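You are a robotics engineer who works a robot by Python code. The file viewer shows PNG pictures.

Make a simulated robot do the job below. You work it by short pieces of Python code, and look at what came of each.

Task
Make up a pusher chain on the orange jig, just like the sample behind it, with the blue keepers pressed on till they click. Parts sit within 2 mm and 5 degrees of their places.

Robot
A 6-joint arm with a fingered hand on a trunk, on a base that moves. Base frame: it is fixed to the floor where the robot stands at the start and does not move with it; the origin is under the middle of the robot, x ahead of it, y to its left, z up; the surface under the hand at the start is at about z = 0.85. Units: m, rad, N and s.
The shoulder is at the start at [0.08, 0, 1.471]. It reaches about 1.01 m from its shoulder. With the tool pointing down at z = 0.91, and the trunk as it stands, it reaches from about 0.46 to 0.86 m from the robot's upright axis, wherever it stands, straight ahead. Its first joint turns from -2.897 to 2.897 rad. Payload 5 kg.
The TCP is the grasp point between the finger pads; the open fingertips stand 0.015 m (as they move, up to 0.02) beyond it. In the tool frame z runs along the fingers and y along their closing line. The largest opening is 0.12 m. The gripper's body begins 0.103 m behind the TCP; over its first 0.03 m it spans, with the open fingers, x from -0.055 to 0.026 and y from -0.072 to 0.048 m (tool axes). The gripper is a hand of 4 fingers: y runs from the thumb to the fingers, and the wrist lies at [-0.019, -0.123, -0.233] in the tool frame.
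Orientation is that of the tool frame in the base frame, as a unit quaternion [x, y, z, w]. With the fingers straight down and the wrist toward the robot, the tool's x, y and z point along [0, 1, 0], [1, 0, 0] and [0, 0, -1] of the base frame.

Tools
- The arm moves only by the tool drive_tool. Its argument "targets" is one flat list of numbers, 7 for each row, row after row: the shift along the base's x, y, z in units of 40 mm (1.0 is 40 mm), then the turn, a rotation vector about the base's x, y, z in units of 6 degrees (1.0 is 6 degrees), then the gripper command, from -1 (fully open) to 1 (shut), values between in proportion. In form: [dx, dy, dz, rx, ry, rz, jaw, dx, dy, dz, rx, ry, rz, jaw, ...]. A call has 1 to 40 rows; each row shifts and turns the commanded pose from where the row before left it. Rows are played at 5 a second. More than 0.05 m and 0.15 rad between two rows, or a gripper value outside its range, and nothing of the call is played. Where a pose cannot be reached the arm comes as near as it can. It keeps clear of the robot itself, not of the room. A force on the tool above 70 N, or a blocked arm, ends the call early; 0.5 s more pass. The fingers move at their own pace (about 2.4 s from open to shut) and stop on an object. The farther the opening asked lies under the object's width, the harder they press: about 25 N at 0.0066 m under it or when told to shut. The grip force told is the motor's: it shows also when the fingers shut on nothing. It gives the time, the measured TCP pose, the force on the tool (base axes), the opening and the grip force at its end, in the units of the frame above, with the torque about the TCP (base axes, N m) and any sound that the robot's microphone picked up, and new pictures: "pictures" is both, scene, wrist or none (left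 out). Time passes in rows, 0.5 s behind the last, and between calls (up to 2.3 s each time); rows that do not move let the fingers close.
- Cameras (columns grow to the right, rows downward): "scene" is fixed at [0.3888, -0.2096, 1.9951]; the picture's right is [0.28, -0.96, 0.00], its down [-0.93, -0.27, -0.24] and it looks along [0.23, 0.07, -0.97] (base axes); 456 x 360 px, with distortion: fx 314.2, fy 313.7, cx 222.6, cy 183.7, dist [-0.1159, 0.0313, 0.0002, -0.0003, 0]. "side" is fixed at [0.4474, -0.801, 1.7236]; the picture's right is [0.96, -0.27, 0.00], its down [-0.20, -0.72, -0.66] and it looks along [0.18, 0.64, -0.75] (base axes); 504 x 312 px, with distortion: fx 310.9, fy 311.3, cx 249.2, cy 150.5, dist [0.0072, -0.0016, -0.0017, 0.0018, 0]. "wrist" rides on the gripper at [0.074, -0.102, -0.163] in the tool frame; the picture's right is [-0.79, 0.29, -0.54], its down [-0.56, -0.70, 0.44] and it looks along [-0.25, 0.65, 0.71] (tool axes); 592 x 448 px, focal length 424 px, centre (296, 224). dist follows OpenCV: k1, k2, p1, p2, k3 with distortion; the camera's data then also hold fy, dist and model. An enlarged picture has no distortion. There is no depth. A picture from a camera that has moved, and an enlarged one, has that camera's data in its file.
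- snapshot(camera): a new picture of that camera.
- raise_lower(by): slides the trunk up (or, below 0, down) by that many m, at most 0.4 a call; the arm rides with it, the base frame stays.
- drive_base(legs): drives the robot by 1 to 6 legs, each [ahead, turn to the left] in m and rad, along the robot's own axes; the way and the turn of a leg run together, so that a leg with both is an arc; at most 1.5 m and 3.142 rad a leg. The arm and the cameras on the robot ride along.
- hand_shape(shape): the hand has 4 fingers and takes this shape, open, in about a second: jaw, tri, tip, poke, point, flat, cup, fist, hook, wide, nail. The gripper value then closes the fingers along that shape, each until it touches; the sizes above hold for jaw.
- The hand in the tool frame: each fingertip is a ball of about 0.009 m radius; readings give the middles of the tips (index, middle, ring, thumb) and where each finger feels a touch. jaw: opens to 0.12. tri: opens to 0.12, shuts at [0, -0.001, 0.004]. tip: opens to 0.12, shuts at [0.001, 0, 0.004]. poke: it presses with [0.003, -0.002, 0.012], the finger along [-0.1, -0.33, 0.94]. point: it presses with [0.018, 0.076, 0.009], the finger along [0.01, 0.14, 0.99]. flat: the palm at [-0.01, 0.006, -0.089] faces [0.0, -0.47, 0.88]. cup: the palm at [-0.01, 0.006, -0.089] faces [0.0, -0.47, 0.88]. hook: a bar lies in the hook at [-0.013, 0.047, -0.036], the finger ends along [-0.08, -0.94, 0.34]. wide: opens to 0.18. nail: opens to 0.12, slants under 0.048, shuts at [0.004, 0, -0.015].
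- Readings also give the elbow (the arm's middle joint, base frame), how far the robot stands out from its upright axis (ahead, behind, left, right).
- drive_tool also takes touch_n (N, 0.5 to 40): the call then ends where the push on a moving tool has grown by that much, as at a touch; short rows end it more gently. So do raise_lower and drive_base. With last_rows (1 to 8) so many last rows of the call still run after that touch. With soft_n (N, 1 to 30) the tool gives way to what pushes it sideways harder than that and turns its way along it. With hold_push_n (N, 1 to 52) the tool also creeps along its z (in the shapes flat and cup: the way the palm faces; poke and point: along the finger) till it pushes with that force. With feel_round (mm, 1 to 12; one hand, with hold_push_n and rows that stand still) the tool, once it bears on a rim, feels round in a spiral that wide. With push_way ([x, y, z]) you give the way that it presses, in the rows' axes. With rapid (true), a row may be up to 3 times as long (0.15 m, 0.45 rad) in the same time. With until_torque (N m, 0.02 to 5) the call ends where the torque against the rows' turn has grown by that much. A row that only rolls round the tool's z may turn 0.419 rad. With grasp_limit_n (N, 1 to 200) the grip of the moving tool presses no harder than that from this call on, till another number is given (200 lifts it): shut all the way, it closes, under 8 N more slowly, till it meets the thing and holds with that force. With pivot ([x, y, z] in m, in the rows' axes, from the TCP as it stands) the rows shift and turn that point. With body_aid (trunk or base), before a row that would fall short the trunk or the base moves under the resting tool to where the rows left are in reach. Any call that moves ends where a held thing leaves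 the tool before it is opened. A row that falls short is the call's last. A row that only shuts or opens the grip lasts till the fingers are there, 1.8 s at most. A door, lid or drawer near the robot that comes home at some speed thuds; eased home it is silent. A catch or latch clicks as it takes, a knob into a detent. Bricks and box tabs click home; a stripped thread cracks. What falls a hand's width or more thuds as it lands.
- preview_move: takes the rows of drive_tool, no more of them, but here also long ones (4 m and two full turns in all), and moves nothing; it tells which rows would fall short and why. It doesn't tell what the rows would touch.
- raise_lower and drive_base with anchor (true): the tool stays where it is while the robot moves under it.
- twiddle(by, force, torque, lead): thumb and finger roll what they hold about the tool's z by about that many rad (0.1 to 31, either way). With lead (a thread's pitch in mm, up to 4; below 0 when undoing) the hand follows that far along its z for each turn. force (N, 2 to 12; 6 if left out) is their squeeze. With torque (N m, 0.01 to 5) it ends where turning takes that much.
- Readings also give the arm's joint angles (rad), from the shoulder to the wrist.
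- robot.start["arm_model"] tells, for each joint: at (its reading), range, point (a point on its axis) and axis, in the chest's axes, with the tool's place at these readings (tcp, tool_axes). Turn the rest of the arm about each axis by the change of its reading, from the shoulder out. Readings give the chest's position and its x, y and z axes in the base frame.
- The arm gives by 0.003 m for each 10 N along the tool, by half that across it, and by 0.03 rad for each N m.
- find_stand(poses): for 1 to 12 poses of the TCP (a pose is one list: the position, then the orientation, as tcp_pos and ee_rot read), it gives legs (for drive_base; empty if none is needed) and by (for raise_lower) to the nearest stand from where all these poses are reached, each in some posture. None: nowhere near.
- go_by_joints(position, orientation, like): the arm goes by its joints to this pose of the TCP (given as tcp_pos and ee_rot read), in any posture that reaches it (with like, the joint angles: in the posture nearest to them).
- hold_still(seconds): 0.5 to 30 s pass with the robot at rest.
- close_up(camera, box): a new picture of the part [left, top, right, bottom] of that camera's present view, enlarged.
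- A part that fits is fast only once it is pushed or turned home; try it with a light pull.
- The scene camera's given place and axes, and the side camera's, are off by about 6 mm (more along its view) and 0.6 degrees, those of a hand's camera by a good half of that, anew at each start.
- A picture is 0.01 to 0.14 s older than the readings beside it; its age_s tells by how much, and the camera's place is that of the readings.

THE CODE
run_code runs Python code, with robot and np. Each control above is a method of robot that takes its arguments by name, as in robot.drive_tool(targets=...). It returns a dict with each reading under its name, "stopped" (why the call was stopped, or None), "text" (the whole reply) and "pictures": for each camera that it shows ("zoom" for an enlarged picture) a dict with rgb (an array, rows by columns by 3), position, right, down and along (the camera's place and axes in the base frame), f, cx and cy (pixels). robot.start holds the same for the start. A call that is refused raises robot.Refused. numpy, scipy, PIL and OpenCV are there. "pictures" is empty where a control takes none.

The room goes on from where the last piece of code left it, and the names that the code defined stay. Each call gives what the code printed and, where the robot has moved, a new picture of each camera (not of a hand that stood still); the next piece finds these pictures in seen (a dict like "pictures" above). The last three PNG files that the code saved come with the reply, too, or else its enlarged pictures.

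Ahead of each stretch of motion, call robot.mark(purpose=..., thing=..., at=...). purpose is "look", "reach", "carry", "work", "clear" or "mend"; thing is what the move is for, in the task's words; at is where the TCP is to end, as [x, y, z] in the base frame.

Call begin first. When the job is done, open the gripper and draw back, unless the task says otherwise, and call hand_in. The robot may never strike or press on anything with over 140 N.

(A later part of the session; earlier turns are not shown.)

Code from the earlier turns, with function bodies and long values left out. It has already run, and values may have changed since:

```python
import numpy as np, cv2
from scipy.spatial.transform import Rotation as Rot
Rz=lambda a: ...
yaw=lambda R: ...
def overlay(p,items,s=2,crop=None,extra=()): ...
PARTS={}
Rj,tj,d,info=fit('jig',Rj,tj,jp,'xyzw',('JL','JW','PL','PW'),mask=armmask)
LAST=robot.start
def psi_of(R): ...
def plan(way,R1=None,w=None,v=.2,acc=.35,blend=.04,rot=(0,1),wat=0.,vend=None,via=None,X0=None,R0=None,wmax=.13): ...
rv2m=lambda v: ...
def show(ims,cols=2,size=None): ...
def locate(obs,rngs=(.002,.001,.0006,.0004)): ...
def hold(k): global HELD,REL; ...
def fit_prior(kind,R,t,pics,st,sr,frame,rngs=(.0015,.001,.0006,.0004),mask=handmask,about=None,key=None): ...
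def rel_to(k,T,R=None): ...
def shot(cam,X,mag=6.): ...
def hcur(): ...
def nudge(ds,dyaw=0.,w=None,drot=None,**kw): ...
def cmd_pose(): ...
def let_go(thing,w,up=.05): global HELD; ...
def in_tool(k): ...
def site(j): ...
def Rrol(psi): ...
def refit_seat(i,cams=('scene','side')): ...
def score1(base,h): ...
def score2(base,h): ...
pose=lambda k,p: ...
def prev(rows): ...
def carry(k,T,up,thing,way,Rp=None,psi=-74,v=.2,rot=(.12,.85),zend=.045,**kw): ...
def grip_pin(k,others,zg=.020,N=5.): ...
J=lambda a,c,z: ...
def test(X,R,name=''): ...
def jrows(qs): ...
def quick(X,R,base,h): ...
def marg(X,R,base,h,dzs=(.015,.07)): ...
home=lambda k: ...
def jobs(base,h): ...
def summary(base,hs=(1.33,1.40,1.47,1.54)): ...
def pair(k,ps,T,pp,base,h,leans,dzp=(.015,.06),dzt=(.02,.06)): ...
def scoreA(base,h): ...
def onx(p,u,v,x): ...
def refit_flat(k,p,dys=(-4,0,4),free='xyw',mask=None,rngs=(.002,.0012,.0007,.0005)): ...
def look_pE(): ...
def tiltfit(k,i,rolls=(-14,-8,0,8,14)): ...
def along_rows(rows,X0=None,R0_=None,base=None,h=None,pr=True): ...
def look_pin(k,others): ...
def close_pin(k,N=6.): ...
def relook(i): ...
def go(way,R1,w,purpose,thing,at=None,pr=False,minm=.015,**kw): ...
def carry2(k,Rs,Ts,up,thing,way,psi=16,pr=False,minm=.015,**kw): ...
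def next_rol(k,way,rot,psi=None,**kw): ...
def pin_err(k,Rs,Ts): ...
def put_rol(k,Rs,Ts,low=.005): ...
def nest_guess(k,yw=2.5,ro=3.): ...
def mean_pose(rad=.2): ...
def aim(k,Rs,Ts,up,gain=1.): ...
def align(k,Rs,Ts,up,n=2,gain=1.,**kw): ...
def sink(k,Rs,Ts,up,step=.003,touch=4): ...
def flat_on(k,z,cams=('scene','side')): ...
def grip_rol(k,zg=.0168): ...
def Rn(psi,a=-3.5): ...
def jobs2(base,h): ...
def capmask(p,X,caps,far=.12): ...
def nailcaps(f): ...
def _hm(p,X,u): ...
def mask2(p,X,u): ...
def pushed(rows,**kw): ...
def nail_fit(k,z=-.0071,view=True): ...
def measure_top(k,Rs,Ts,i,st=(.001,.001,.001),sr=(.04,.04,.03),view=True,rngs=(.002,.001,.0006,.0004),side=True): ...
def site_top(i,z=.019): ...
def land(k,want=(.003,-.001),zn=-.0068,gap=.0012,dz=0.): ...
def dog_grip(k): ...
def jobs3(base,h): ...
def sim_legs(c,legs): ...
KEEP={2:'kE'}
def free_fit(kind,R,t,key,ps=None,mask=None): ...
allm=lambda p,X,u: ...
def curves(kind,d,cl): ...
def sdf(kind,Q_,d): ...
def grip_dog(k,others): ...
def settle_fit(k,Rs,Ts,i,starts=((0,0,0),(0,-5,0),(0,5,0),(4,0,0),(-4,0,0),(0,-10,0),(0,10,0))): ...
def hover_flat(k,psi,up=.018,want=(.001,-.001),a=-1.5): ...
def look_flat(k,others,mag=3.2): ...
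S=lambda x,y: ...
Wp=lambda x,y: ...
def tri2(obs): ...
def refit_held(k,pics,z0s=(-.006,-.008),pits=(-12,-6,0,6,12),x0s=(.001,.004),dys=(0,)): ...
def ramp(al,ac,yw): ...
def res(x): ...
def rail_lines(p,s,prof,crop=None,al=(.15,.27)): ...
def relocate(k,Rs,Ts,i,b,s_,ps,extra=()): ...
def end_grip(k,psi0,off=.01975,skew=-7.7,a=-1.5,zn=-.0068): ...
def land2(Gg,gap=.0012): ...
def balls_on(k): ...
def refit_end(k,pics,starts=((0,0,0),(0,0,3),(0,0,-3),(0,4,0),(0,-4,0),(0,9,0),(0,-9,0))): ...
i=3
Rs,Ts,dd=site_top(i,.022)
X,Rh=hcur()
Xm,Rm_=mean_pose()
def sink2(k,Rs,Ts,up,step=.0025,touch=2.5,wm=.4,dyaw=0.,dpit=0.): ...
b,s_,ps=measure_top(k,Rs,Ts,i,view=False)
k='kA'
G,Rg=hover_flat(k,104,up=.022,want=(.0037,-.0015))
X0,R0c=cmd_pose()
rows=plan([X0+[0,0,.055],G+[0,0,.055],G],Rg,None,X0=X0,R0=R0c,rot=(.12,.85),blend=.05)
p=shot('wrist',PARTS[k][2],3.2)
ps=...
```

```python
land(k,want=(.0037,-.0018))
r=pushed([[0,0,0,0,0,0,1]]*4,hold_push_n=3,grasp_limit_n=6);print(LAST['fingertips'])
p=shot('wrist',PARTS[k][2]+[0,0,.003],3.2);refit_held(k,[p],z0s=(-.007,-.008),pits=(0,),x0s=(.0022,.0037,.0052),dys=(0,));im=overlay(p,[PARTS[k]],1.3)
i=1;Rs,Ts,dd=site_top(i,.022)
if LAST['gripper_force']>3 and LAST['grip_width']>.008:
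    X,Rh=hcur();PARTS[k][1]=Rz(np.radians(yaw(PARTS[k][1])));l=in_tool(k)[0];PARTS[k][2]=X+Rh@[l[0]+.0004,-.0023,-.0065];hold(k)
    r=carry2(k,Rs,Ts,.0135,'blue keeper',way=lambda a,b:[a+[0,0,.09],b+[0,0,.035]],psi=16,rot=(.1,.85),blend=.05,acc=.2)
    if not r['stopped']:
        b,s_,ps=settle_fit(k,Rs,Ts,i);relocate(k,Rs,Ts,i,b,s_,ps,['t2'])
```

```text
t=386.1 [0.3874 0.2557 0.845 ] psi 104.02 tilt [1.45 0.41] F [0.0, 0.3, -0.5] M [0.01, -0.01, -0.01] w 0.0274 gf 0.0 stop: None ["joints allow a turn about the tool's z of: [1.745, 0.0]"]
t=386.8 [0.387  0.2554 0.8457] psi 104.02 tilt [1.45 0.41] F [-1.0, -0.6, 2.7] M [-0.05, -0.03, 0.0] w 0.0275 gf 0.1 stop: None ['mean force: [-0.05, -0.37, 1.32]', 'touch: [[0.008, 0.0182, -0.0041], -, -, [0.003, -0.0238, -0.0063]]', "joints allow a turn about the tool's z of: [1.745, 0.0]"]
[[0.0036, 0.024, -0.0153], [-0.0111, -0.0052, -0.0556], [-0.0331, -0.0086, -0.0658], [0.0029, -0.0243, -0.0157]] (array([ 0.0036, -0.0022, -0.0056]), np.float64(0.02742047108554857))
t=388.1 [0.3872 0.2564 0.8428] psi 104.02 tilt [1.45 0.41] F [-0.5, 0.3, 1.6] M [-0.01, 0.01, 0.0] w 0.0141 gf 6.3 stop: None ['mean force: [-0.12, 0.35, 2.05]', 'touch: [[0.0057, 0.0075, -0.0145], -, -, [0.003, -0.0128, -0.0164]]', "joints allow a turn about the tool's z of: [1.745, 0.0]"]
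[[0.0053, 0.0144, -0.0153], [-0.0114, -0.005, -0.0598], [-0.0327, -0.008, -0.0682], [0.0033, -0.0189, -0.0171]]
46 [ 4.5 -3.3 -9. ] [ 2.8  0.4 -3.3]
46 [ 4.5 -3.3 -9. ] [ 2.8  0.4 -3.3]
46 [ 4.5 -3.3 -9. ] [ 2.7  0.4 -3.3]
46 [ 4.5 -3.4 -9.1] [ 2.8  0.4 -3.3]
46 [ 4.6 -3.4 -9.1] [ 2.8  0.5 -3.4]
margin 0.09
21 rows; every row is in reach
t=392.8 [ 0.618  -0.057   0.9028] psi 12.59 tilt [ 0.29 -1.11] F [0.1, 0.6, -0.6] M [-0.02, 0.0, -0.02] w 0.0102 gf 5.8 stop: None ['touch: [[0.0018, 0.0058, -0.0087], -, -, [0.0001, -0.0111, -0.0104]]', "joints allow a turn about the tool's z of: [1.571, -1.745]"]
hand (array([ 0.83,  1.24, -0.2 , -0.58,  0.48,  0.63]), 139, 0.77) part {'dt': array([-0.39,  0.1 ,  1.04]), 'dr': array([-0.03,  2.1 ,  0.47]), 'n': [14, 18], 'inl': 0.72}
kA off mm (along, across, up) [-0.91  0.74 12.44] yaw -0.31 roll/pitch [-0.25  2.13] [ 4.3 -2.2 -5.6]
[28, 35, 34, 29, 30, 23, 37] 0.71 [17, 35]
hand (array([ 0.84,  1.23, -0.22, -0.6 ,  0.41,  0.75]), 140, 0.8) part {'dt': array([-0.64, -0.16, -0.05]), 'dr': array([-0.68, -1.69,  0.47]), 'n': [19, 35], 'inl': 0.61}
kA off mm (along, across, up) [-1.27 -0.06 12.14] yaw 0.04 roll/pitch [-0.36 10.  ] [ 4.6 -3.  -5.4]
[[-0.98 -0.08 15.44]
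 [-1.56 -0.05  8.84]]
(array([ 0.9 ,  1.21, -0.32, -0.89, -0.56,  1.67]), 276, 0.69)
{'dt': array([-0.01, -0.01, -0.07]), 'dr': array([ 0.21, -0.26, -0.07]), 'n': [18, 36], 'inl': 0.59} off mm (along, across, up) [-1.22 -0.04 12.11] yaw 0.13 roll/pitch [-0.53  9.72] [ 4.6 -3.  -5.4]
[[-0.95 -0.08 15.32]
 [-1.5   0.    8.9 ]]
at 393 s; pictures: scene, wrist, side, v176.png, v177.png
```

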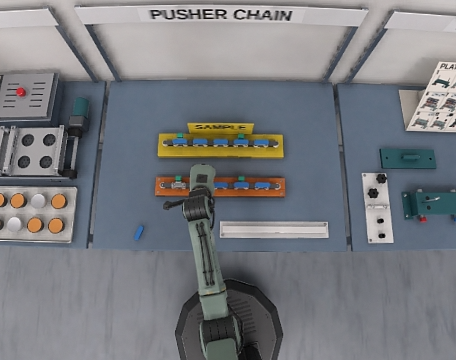

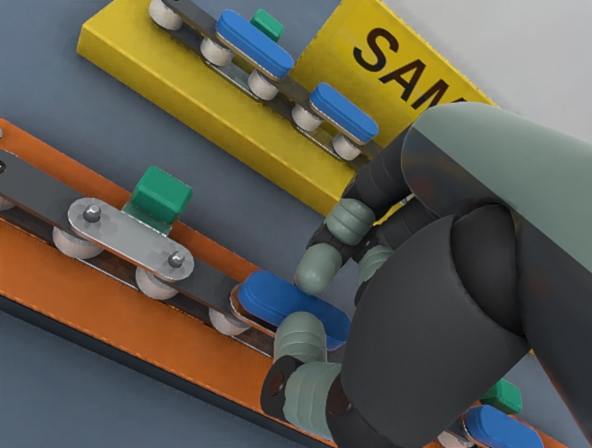

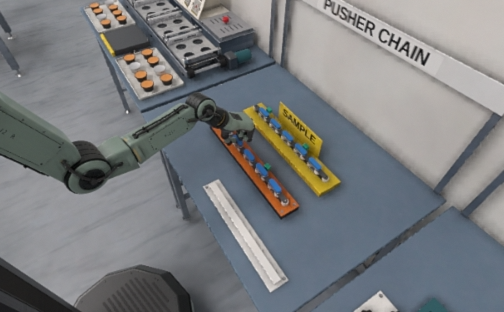

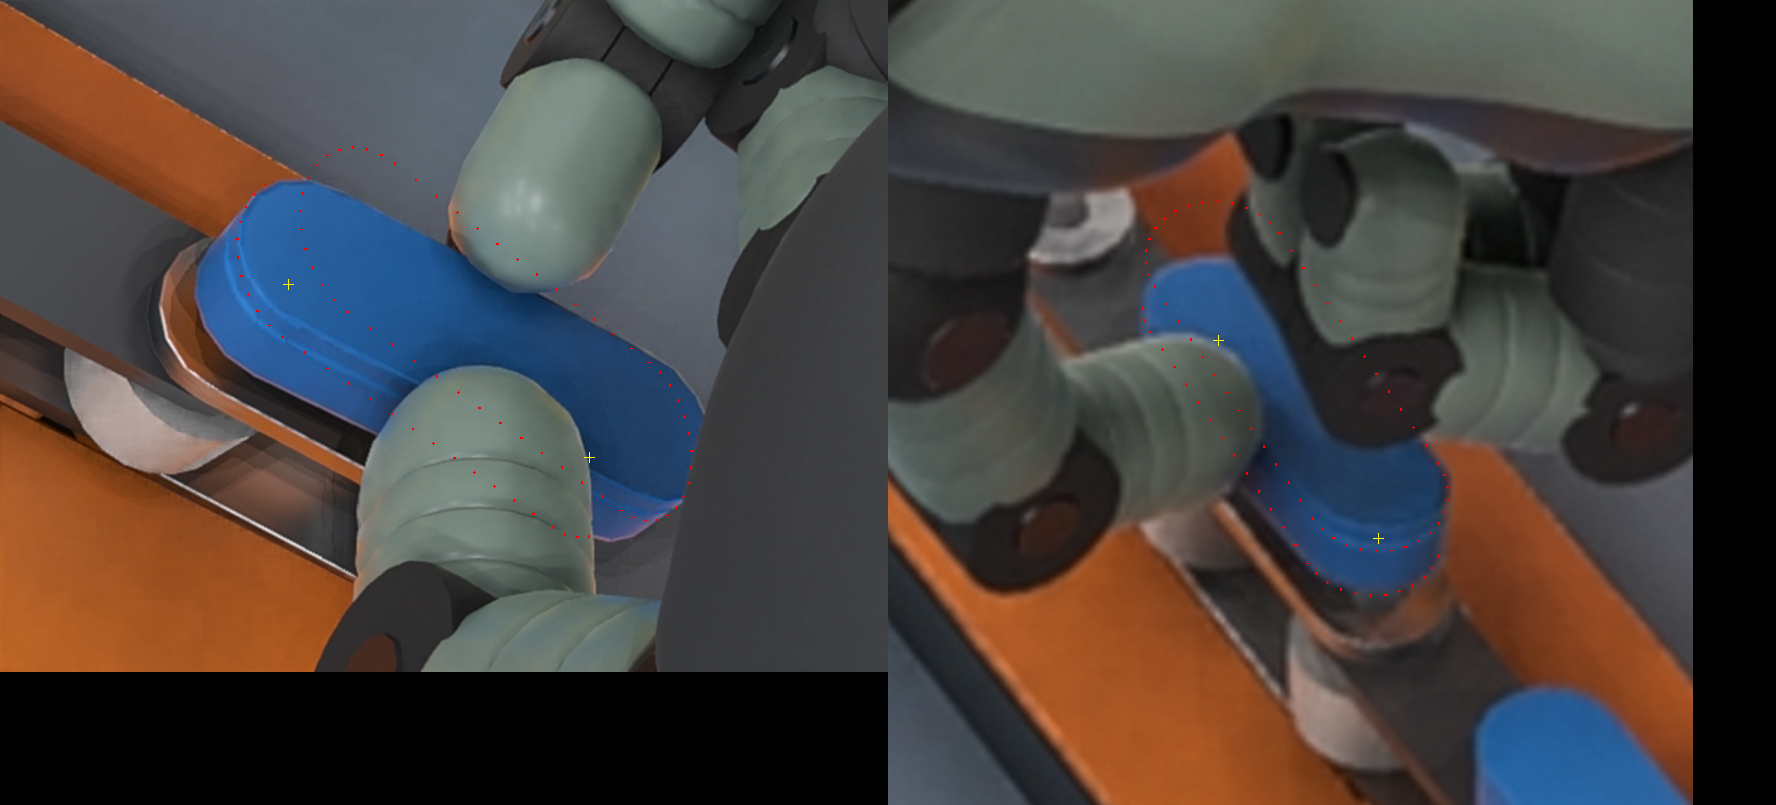

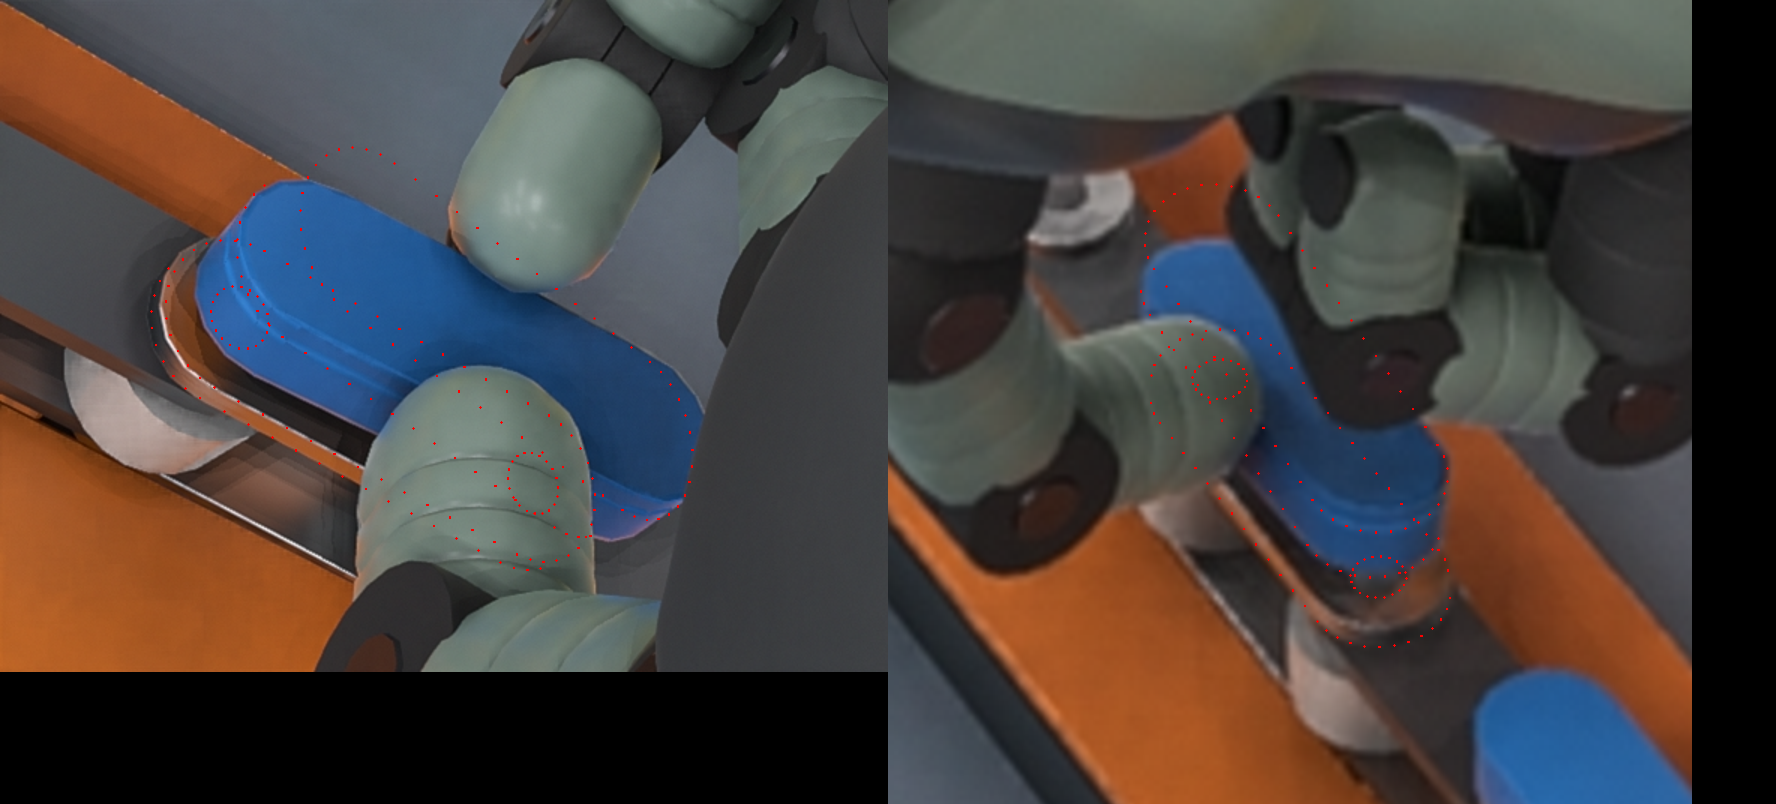

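```python
b=shot('wrist',PARTS[k][2],3.0);refit_held(k,[b,s_],z0s=(-.001,-.0025,-.004),pits=(-3,3),x0s=(.0045,),dys=(-4,0));relocate(k,Rs,Ts,i,b,s_,ps,['t2'])
```

```text
61 [ 3.3 -3.8 -2.1] [ 8.2 -4.8 -3.6]
60 [ 3.3 -3.1 -1.9] [-0.1 -4.7 -3.5]
59 [ 3.3 -3.8 -2.1] [ 8.5 -4.8 -3.7]
59 [ 3.3 -3.8 -2.2] [ 8.4 -4.9 -3.7]
59 [ 3.3 -3.8 -2.2] [ 8.4 -4.9 -3.6]
(array([ 0.9 ,  1.21, -0.31, -0.94, -0.55,  1.71]), 269, 0.71)
{'dt': array([ 0.01, -0.05, -0.01]), 'dr': array([ 0.39, -0.09, -0.01]), 'n': [50, 43], 'inl': 0.62} off mm (along, across, up) [ 0.03 -0.85  8.81] yaw 0.73 roll/pitch [7.58 4.62] [ 3.3 -3.8 -2.2]
[[ 0.09 -1.09  7.27]
 [-0.03 -0.61 10.34]]
at 393 s; pictures: v178.png
```

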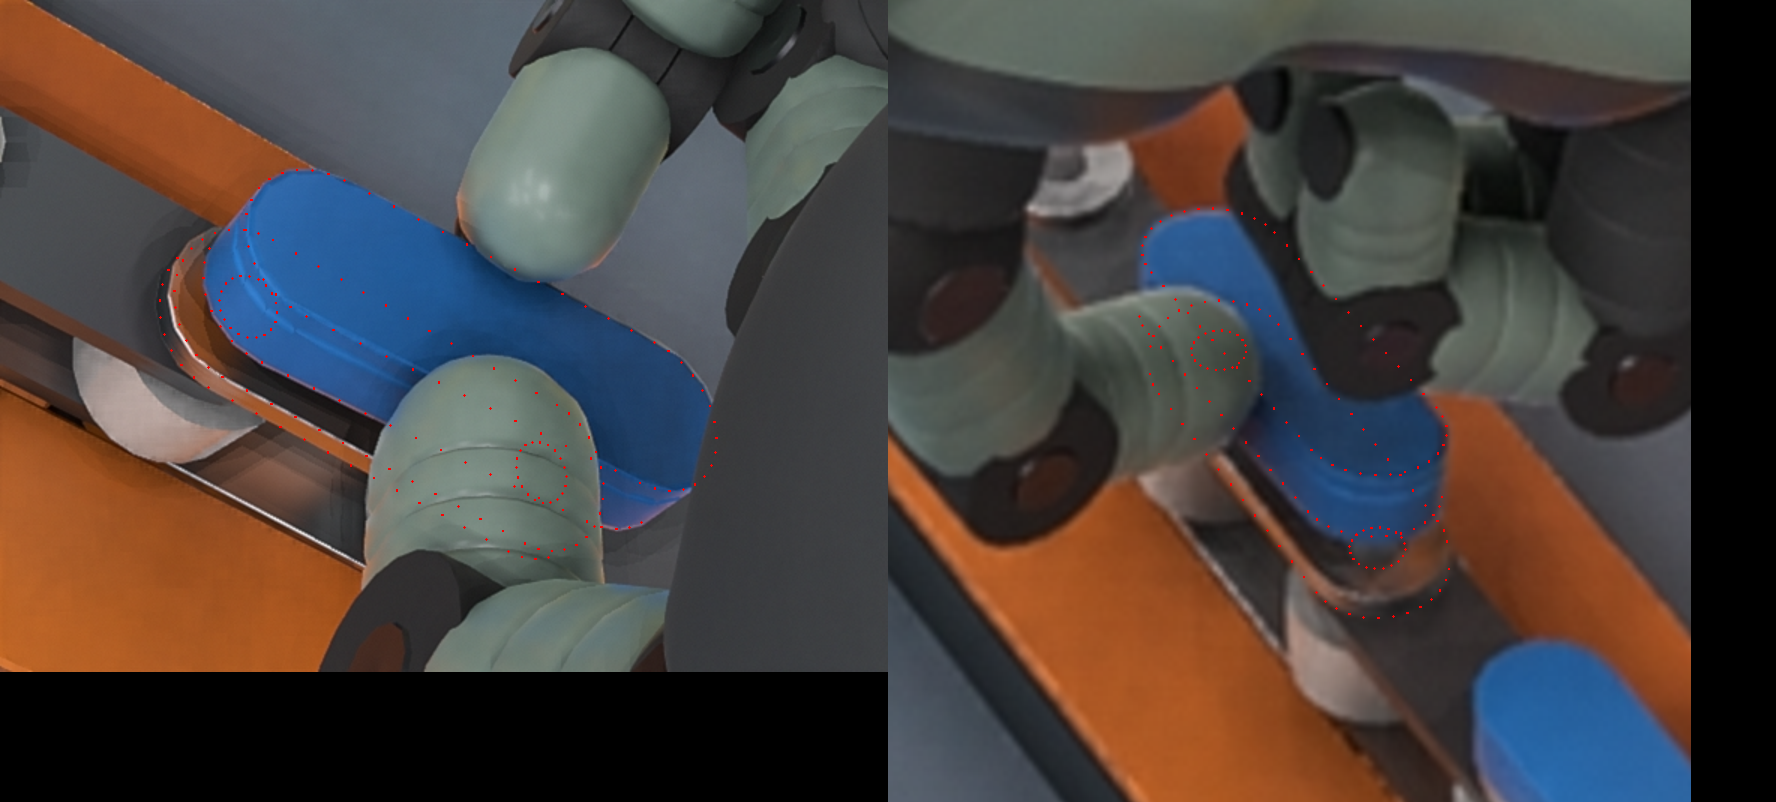

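```python
_,R,t=PARTS[k];R=R if R[:,0]@Rs[:,0]>0 else R@Rz(np.pi)
rv=Rot.from_matrix(Rs.T@R).as_rotvec();print(np.degrees(rv));rv[0]*=.25
PARTS[k][1:]=Rs@rv2m(rv),t+Rs[:,1]*.0003;hold(k)
r=sink2(k,Rs,Ts,.0012,step=.002,touch=2.5,wm=.3)
b,s_,ps=measure_top(k,Rs,Ts,i,view=False);b=shot('wrist',PARTS[k][2],3.0);refit_held(k,[b,s_],z0s=(-.001,-.0025,-.004),pits=(0,4),x0s=(.0035,),dys=(-4,));relocate(k,Rs,Ts,i,b,s_,ps,['t2'])
```

```text
[-7.5498 -4.6674  0.4249]
lateral [-0.25  0.63 -7.79] [ 5.0011 -0.5213 -0.4052]
t=394.1 [ 0.6193 -0.0568  0.8959] psi 11.92 tilt [ 5.02 -2.  ] F [-1.1, 0.7, 1.5] M [0.0, 0.04, 0.03] w 0.0109 gf 5.6 stop: None ['touch: [[-0.0004, 0.0058, -0.0085], -, -, [-0.0004, -0.0108, -0.0064]]', "joints allow a turn about the tool's z of: [1.745, -1.745]"]
hand (array([ 0.18,  0.64, -0.03, -0.45, -0.01,  0.78]), 127, 0.73) part {'dt': array([0.93, 0.06, 0.04]), 'dr': array([-1.26,  0.63,  1.32]), 'n': [51, 28], 'inl': 0.84}
kA off mm (along, across, up) [-0.24 -0.11  2.11] yaw -1.41 roll/pitch [1.4 0.3] [ 4.3 -3.4 -2.1]
68 [ 4.3 -3.4 -2. ] [ 1.6 -3.9 -2.5]
67 [ 4.3 -3.3 -1.9] [ 1.6 -3.9 -2.5]
66 [ 4.3 -3.4 -2. ] [ 1.8 -4.2 -2.2]
66 [ 4.2 -3.4 -2. ] [ 1.8 -4.3 -2.1]
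60 [ 4.  -2.7 -1.1] [ 1.2 -4.  -2.3]
(array([ 0.23,  0.71, -0.06, -1.47, -1.14,  2.19]), 243, 0.67)
{'dt': array([-0.04, -0.08, -0.06]), 'dr': array([ 0.19, -0.32,  0.26]), 'n': [51, 28], 'inl': 0.82} off mm (along, across, up) [-0.25 -0.06  2.08] yaw -1.40 roll/pitch [-1.35 -0.16] [ 4.3 -3.4 -2.1]
[[-0.25  0.41  2.13]
 [-0.26 -0.52  2.02]]
at 394 s; pictures: scene, wrist, side, v179.png
```

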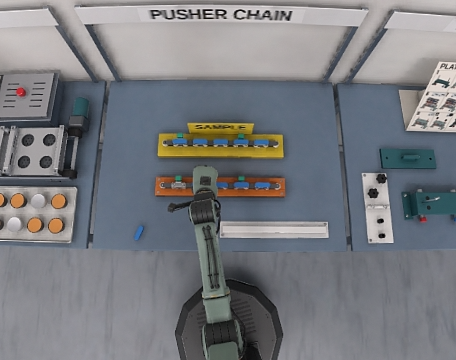

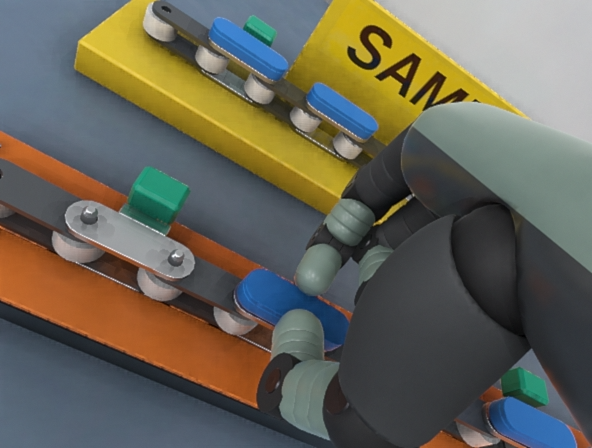

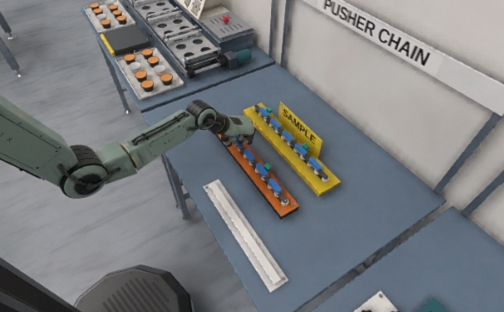

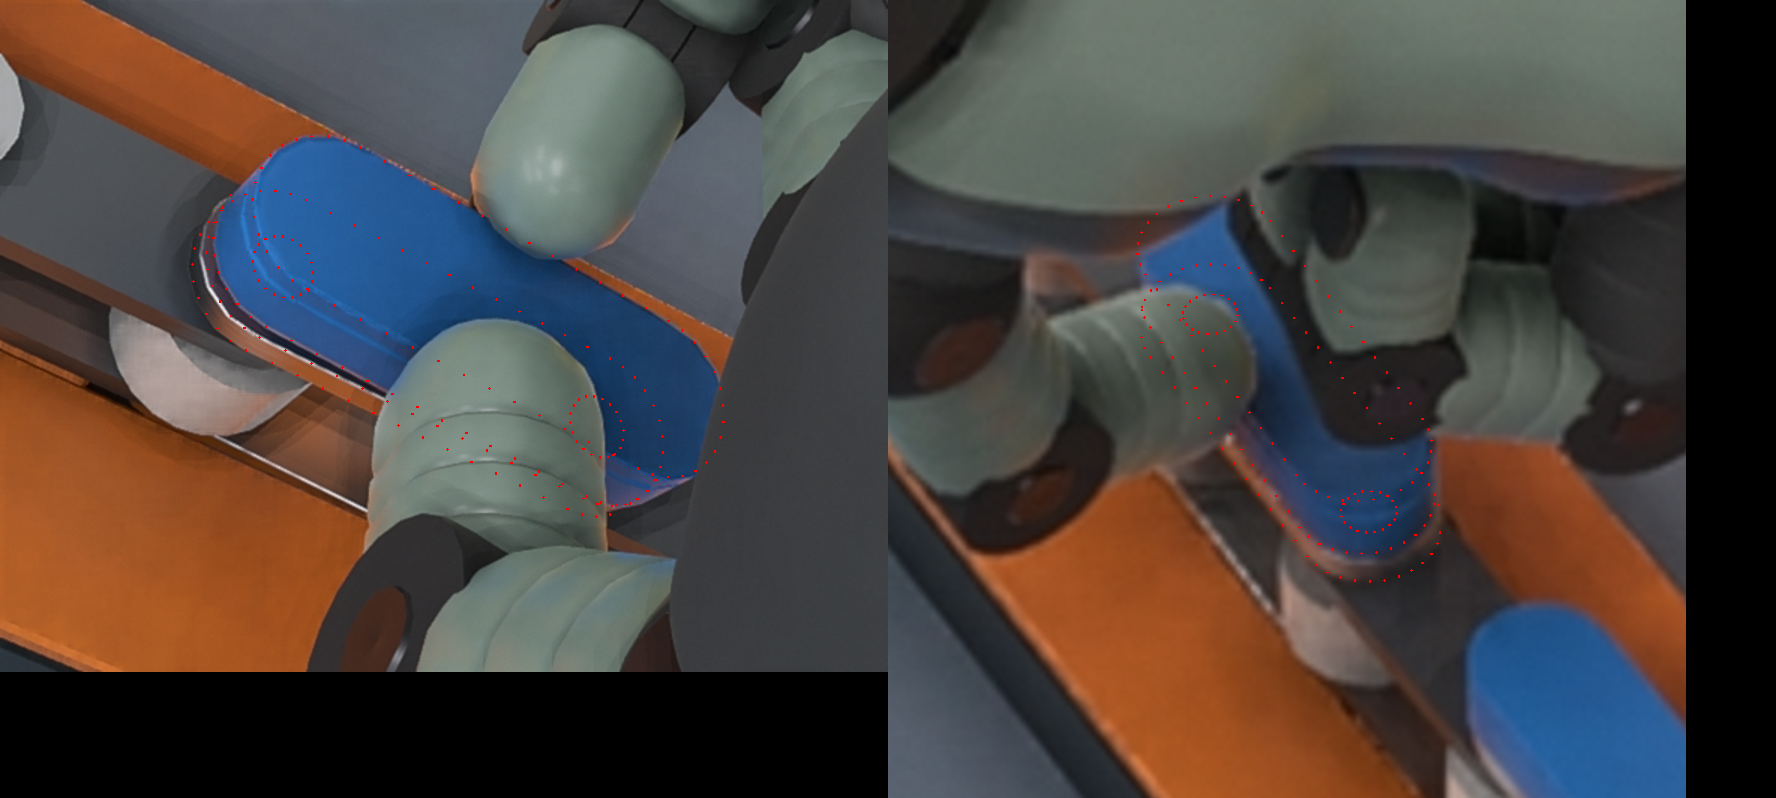

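```python
let_go('blue keeper',.028);KEEP[1]='kA';PARTS['kA'][1:]=Rs.copy(),Ts+[0,0,.0022]
im0=overlay(shot('wrist',Ts+[0,0,.004],3.0),[],1.3)
k='kB';Gg,Rg=end_grip(k,85,off=.019);G=Gg+[0,0,.022];X0=cmd_pose()[0];print(G,psi_of(Rg))
r=go([X0+[0,0,.055],G+[0,0,.06],G],Rg,None,'reach','blue keeper',at=Gg,rot=(.15,.85),blend=.045)
p=shot('wrist',PARTS[k][2],3.2);print(locate([(p,k)],(.004,.003,.002,.001,.0006,.0004)),in_tool(k));show([im0,overlay(p,[PARTS[k]],1.3)])
```

```text
t=395.8 [ 0.6195 -0.057   0.8957] psi 11.92 tilt [ 5.02 -2.  ] F [-0.9, -0.3, 0.5] M [0.01, 0.0, 0.02] w 0.0277 gf 0.0 stop: None ['mean force: [-0.02, 0.01, 0.22]', "joints allow a turn about the tool's z of: [1.745, -1.745]"]
[0.4115 0.1071 0.8657] 77.22270530705877
margin 0.36
15 rows; every row is in reach
t=399.3 [0.4109 0.1061 0.8655] psi 77.26 tilt [ 1.35 -0.27] F [-0.3, 0.5, 0.0] M [0.04, -0.01, -0.01] w 0.0277 gf 0.2 stop: None ["joints allow a turn about the tool's z of: [2.618, -1.396]"]
(array([ 0.41,  0.97, -0.02,  0.04,  0.23, -0.71]), 77, 0.9) (array([ 0.022, -0.004,  0.015]), np.float64(7.666281129325924))
at 399 s; pictures: scene, wrist, side, v180.png
```

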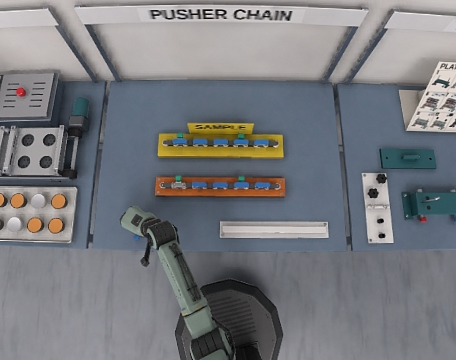

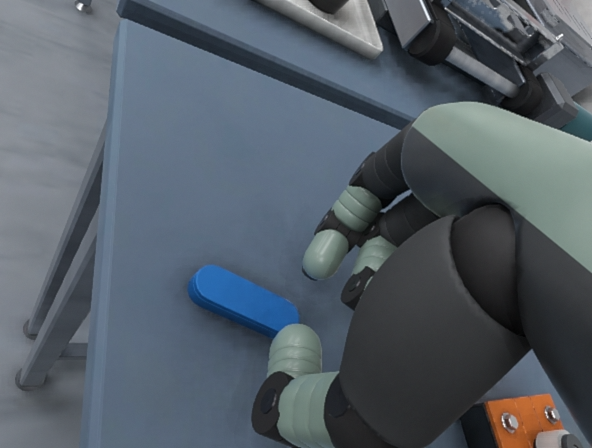

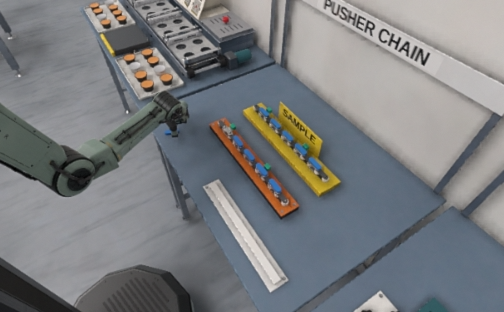

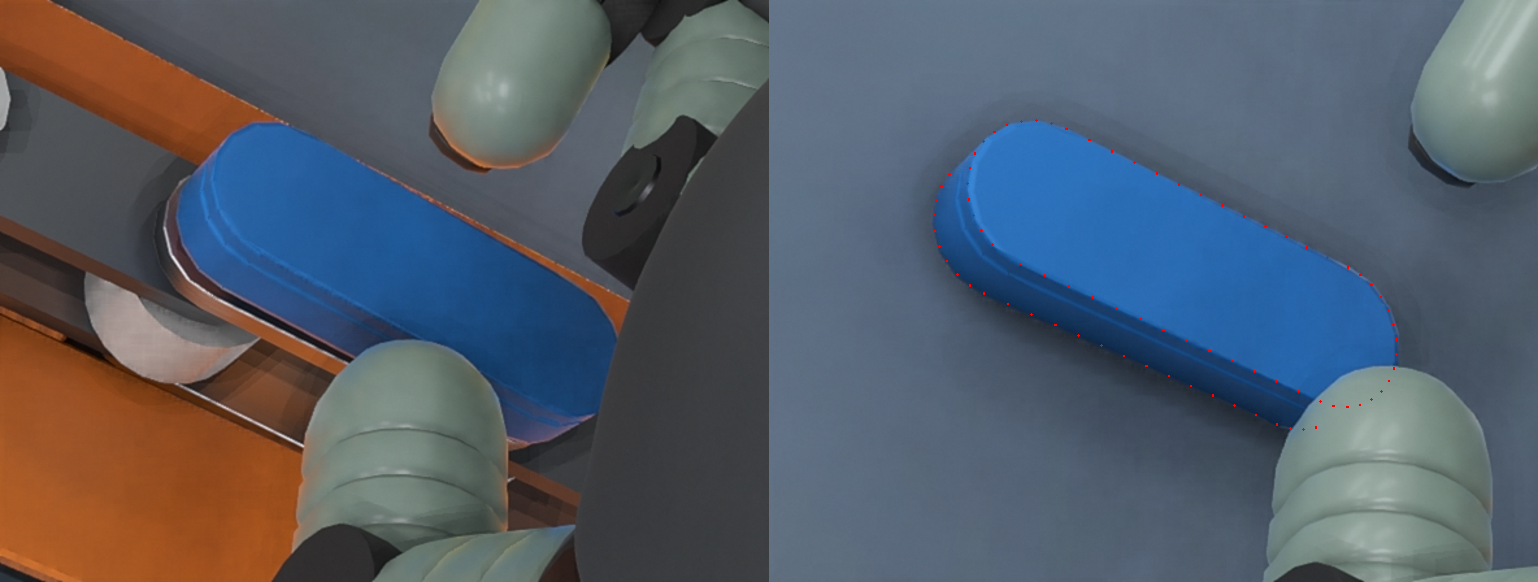

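```python
X,Rh=hcur();Xm,_=mean_pose();land2(Gg+(Xm-X)*.6)
p=shot('wrist',PARTS[k][2],3.0);print(locate([(p,k)],(.003,.002,.001,.0006,.0004)),in_tool(k),LAST['fingertips']);bo=balls_on(k);print(bo)
if 19.3<bo[0,0]<21.6:
    r=pushed([[0,0,0,0,0,0,1]]*4,hold_push_n=3,grasp_limit_n=4.5);print(LAST['fingertips'])
    p=shot('wrist',PARTS[k][2],3.0);refit_end(k,[p])
show([overlay(p,[PARTS[k]],1.3)],cols=1)
```

```text
t=400.3 [0.412  0.1067 0.8454] psi 77.26 tilt [ 1.35 -0.27] F [0.2, -0.4, 0.1] M [-0.03, -0.03, 0.0] w 0.0277 gf 0.0 stop: None ["joints allow a turn about the tool's z of: [2.443, -1.222]"]
t=401.4 [0.4113 0.1067 0.8436] psi 77.37 tilt [ 1.47 -0.28] F [-0.2, -0.3, 2.4] M [-0.01, 0.06, -0.04] w 0.0285 gf 0.1 stop: None ['mean force: [-0.08, -0.33, 2.17]', 'touch: [[0.0077, 0.0187, -0.0054], -, -, [0.0024, -0.0246, -0.0068]]', "joints allow a turn about the tool's z of: [2.443, -1.222]"]
(array([ 0.21,  0.86, -0.85, -0.02,  0.75, -1.05]), 84, 0.87) (array([ 0.0229, -0.0043, -0.0076]), np.float64(7.636259628610361)) [[0.0049, 0.0231, -0.015], [-0.0116, -0.0036, -0.0556], [-0.0324, -0.0079, -0.0661], [0.0034, -0.0244, -0.017]]
[[ 20.3  14.6   7.6]
 [ 18.2 -16.2   8.7]]
t=402.7 [0.4114 0.1068 0.8431] psi 77.37 tilt [ 1.47 -0.28] F [0.8, 0.5, 1.9] M [-0.05, 0.06, 0.03] w 0.0149 gf 5.0 stop: None ['mean force: [0.05, 0.32, 2.64]', 'touch: [[0.0066, 0.0078, -0.0117], -, -, [0.0036, -0.0143, -0.0132]]', "joints allow a turn about the tool's z of: [2.443, -1.222]"]
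[[0.0047, 0.014, -0.0153], [-0.0112, -0.0054, -0.0577], [-0.0324, -0.0088, -0.0684], [0.0029, -0.0188, -0.017]]
[62, 62, 14, 62, 62, 62, 18, 62, 62, 62, 17, 19, 62, 62] 0.97 [64]
[-0.36  0.25] (array([ 0.0234, -0.0058, -0.0086]), np.float64(9.626179421904041))
[[ 21.4  15.2   6.8]
 [ 18.3 -15.4   7.6]]
at 403 s; pictures: scene, wrist, side, v181.png
```

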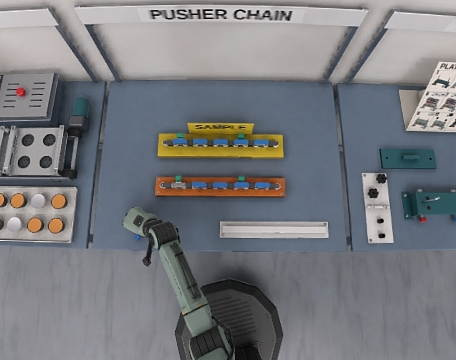

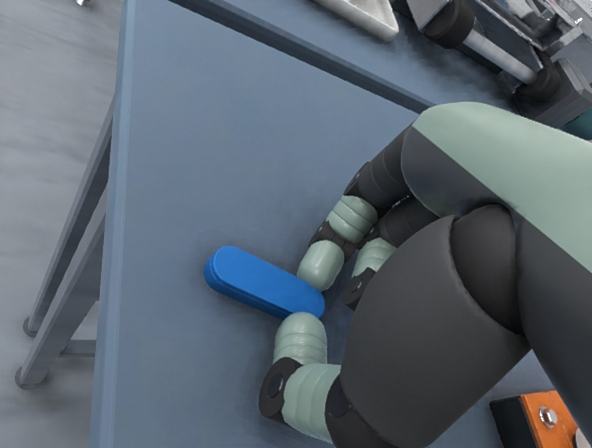

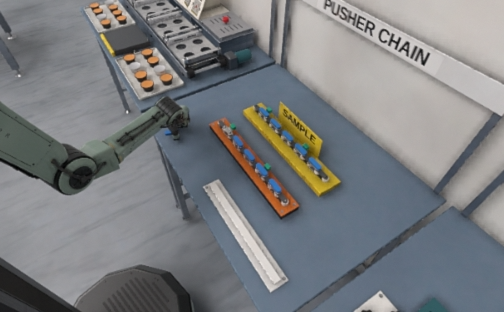

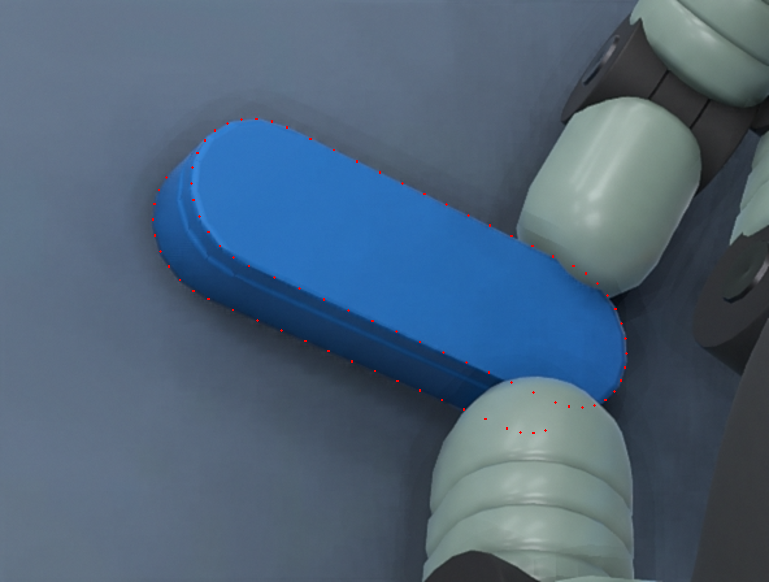

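```python
i=0;Rs,Ts,dd=site_top(i,.022)
X,Rh=hcur();c=X+Rh@[.0038,-.002,-.015];_,R,t=PARTS[k];R=R if R[:,1]@Rh[:,1]>0 else R@Rz(np.pi)
dR=rv2m(-R[:,1]*np.radians(5.5));PARTS[k][1:]=dR@R,c+dR@(t-c)-[0,0,.0009];hold(k);print(in_tool(k))
r=carry2(k,Rs,Ts,.018,'blue keeper',way=lambda a,b:[np.r_[a[:2],b[2]+.025],b+[0,0,.025]],psi=8,rot=(.15,.85),blend=.045,acc=.13,v=.17)
if not r['stopped']:
    b,s_,ps=measure_top(k,Rs,Ts,i,view=False);refit_end(k,[b,s_]);relocate(k,Rs,Ts,i,b,s_,ps,[]);print(balls_on(k))
```

```text
(array([ 0.0227, -0.0058, -0.0058]), np.float64(9.660896735778522))
margin 0.36
19 rows; every row is in reach
t=406.9 [ 0.5998 -0.0027  0.9071] psi 7.50 tilt [ 5.31 -0.38] F [-1.0, 0.6, 0.1] M [0.0, 0.01, -0.01] w 0.0098 gf 3.2 stop: None ['touch: [[0.0073, 0.0055, -0.0141], -, -, [0.0059, -0.0106, -0.0147]]', "joints allow a turn about the tool's z of: [1.571, -1.92]"]
hand (array([ 0.62,  0.58, -0.61, -1.01, -2.25,  0.85]), 205, 0.7) part {'dt': array([ 1.44, -0.53, -1.44]), 'dr': array([-2.69,  1.96, -0.42]), 'n': [19, 7], 'inl': 0.69}
kB off mm (along, across, up) [-1.27 -2.05 19.47] yaw 0.45 roll/pitch [3.26 1.34] [23.9 -6.7 -7.8]
[18, 18, 18, 21, 32, 53, 22, 20, 22, 56, 17, 20, 53, 53] 0.92 [44, 17]
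[-3.98 -9.52] (array([ 0.023 , -0.0075, -0.0028]), np.float64(12.354863516352921))
[[ 24.5  15.2   7.8]
 [ 20.3 -15.3   7.4]]
(array([ 0.62,  0.64, -0.73, -0.92, -2.81,  0.72]), 252, 0.64)
{'dt': array([1.15, 0.01, 0.86]), 'dr': array([-0.13, -0.24,  0.08]), 'n': [54, 16], 'inl': 0.84} off mm (along, across, up) [-2.18 -2.55 13.59] yaw 2.68 roll/pitch [-3.88 -9.78] [24.1 -7.5 -2. ]
[[-1.88 -3.42 10.36]
 [-2.47 -1.67 16.82]]
[[ 25.8  15.    8.2]
 [ 21.6 -15.6   7.8]]
at 407 s; pictures: scene, wrist, side, v182.png
```

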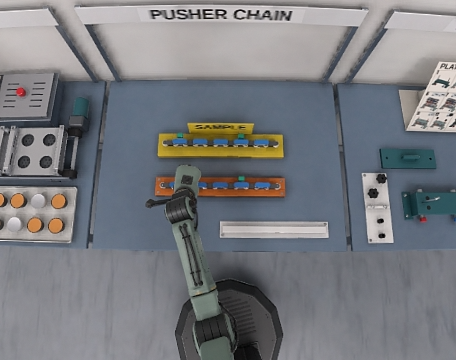

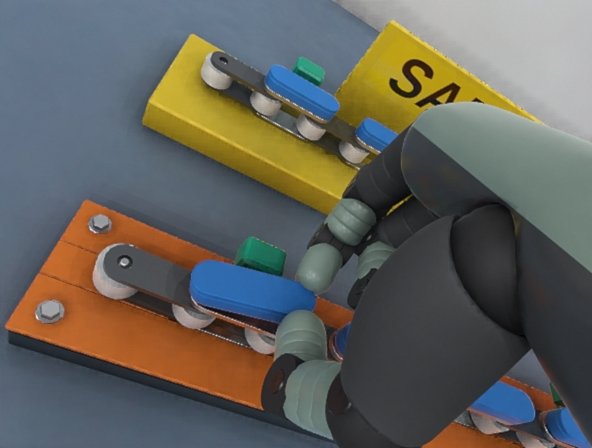

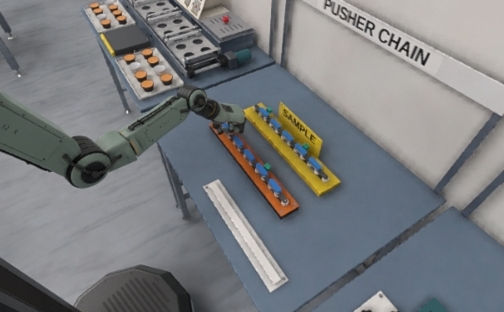

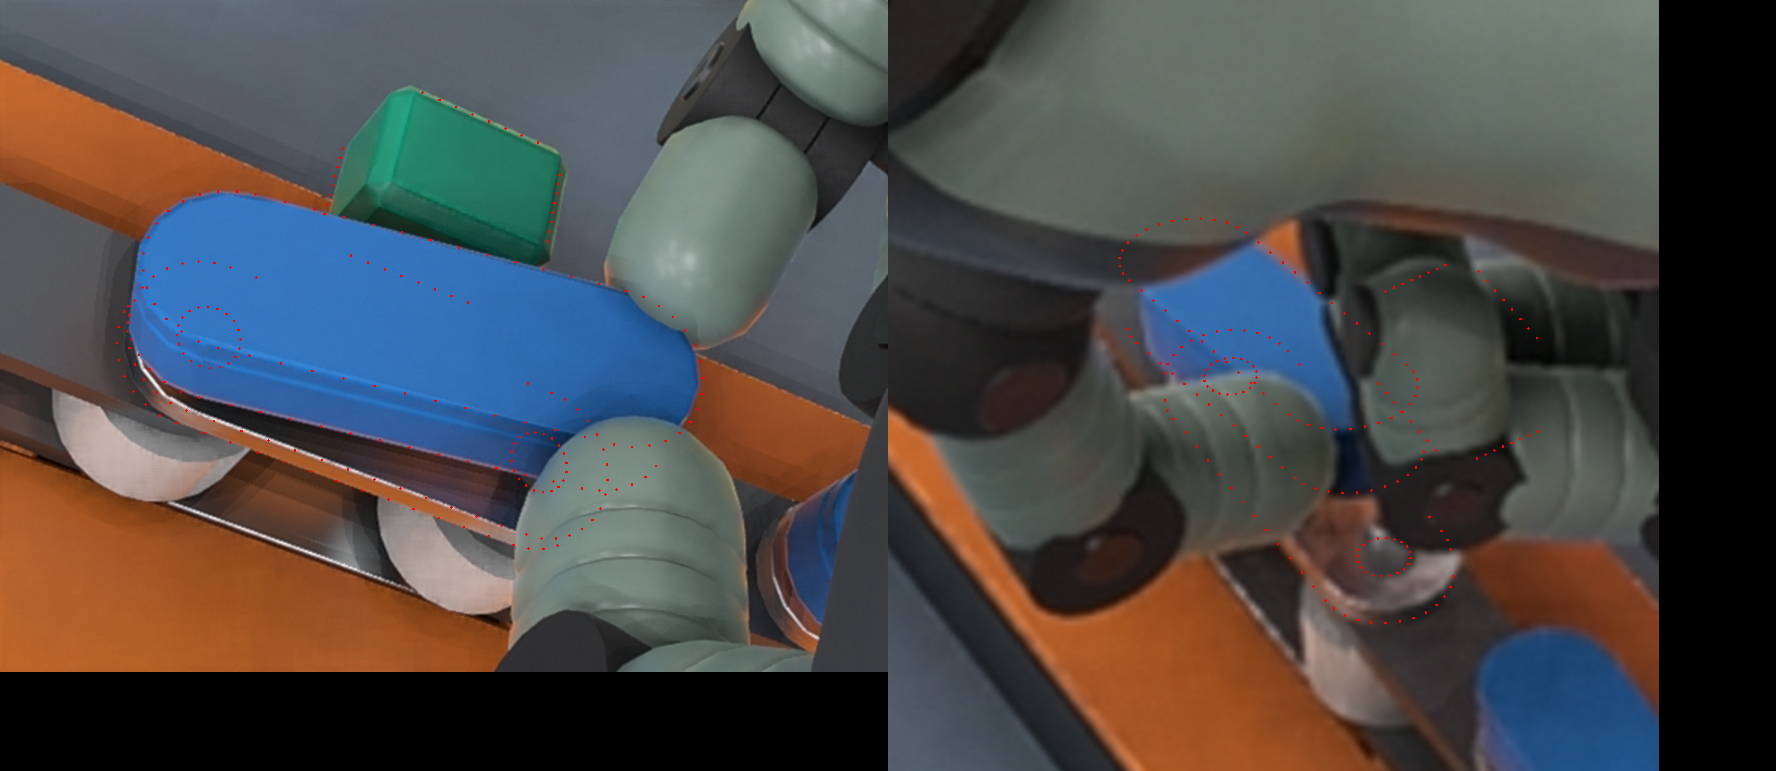

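```python
X,Rh=hcur();c=X+Rh@[.0038,-.002,-.015];out=[]
b2=shot('wrist',Ts+[0,0,.014],3.0)
for pit in (10,14,18,22):
  for yw in (-3,0,3):
    for off in (.022,.024):
        R0_=Rs@Rz(np.radians(yw))@rv2m([0,-np.radians(pit),0]);t0=c-R0_@[off,0,.008]
        R,t,info=fit_prior('kep' if False else PARTS[k][0],R0_,t0,[b2,s_],(.0015,.0008,.0015),(.08,.1,.06),Rh,about=c,mask=mask2,rngs=(.002,.001,.0006,.0004),key=k)
        out.append((info['inl']*sum(info['n']),R,t,info))
out.sort(key=lambda a:-a[0])
for o in out[:6]: PARTS[k][1:]=o[1:3];print(round(o[0]),o[3]['n'],rel_to(k,Ts,Rs),balls_on(k).tolist(),np.round(pin_err(k,Rs,Ts),1).tolist())
PARTS[k][1:]=out[0][1:3];hold(k)
sc=shot('scene',Ts)
show([overlay(b2,[PARTS[k]],1.5),overlay(s_,[PARTS[k]],5,(PARTS[k][2],.048))])
```

```text
71 [65, 20] off mm (along, across, up) [-2.14 -1.83 12.31] yaw 1.66 roll/pitch [ -3.39 -11.88] [[26.0, 14.7, 8.4], [22.4, -15.9, 8.3]] [[-1.7, -2.4, 8.4], [-2.6, -1.3, 16.2]]
71 [65, 19] off mm (along, across, up) [-2.11 -1.75 12.2 ] yaw 1.62 roll/pitch [ -3.3  -12.05] [[26.0, 14.7, 8.4], [22.4, -15.9, 8.4]] [[-1.7, -2.3, 8.2], [-2.5, -1.2, 16.2]]
70 [65, 19] off mm (along, across, up) [-2.13 -1.84 12.3 ] yaw 1.60 roll/pitch [ -3.4  -11.96] [[26.0, 14.8, 8.4], [22.4, -15.9, 8.3]] [[-1.7, -2.4, 8.4], [-2.6, -1.3, 16.2]]
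70 [65, 19] off mm (along, across, up) [-2.12 -1.81 12.26] yaw 1.58 roll/pitch [ -3.38 -12.02] [[26.0, 14.7, 8.4], [22.4, -15.9, 8.3]] [[-1.7, -2.3, 8.3], [-2.5, -1.3, 16.2]]
70 [65, 19] off mm (along, across, up) [-2.02 -1.65 12.03] yaw 1.26 roll/pitch [ -3.23 -12.61] [[25.9, 14.7, 8.4], [22.6, -15.9, 8.4]] [[-1.6, -2.1, 7.9], [-2.5, -1.2, 16.2]]
70 [65, 18] off mm (along, across, up) [-1.99 -1.64 12.  ] yaw 1.11 roll/pitch [ -3.21 -12.87] [[25.9, 14.8, 8.3], [22.6, -15.9, 8.3]] [[-1.5, -2.0, 7.8], [-2.5, -1.3, 16.2]]
at 407 s; pictures: v183.png
```

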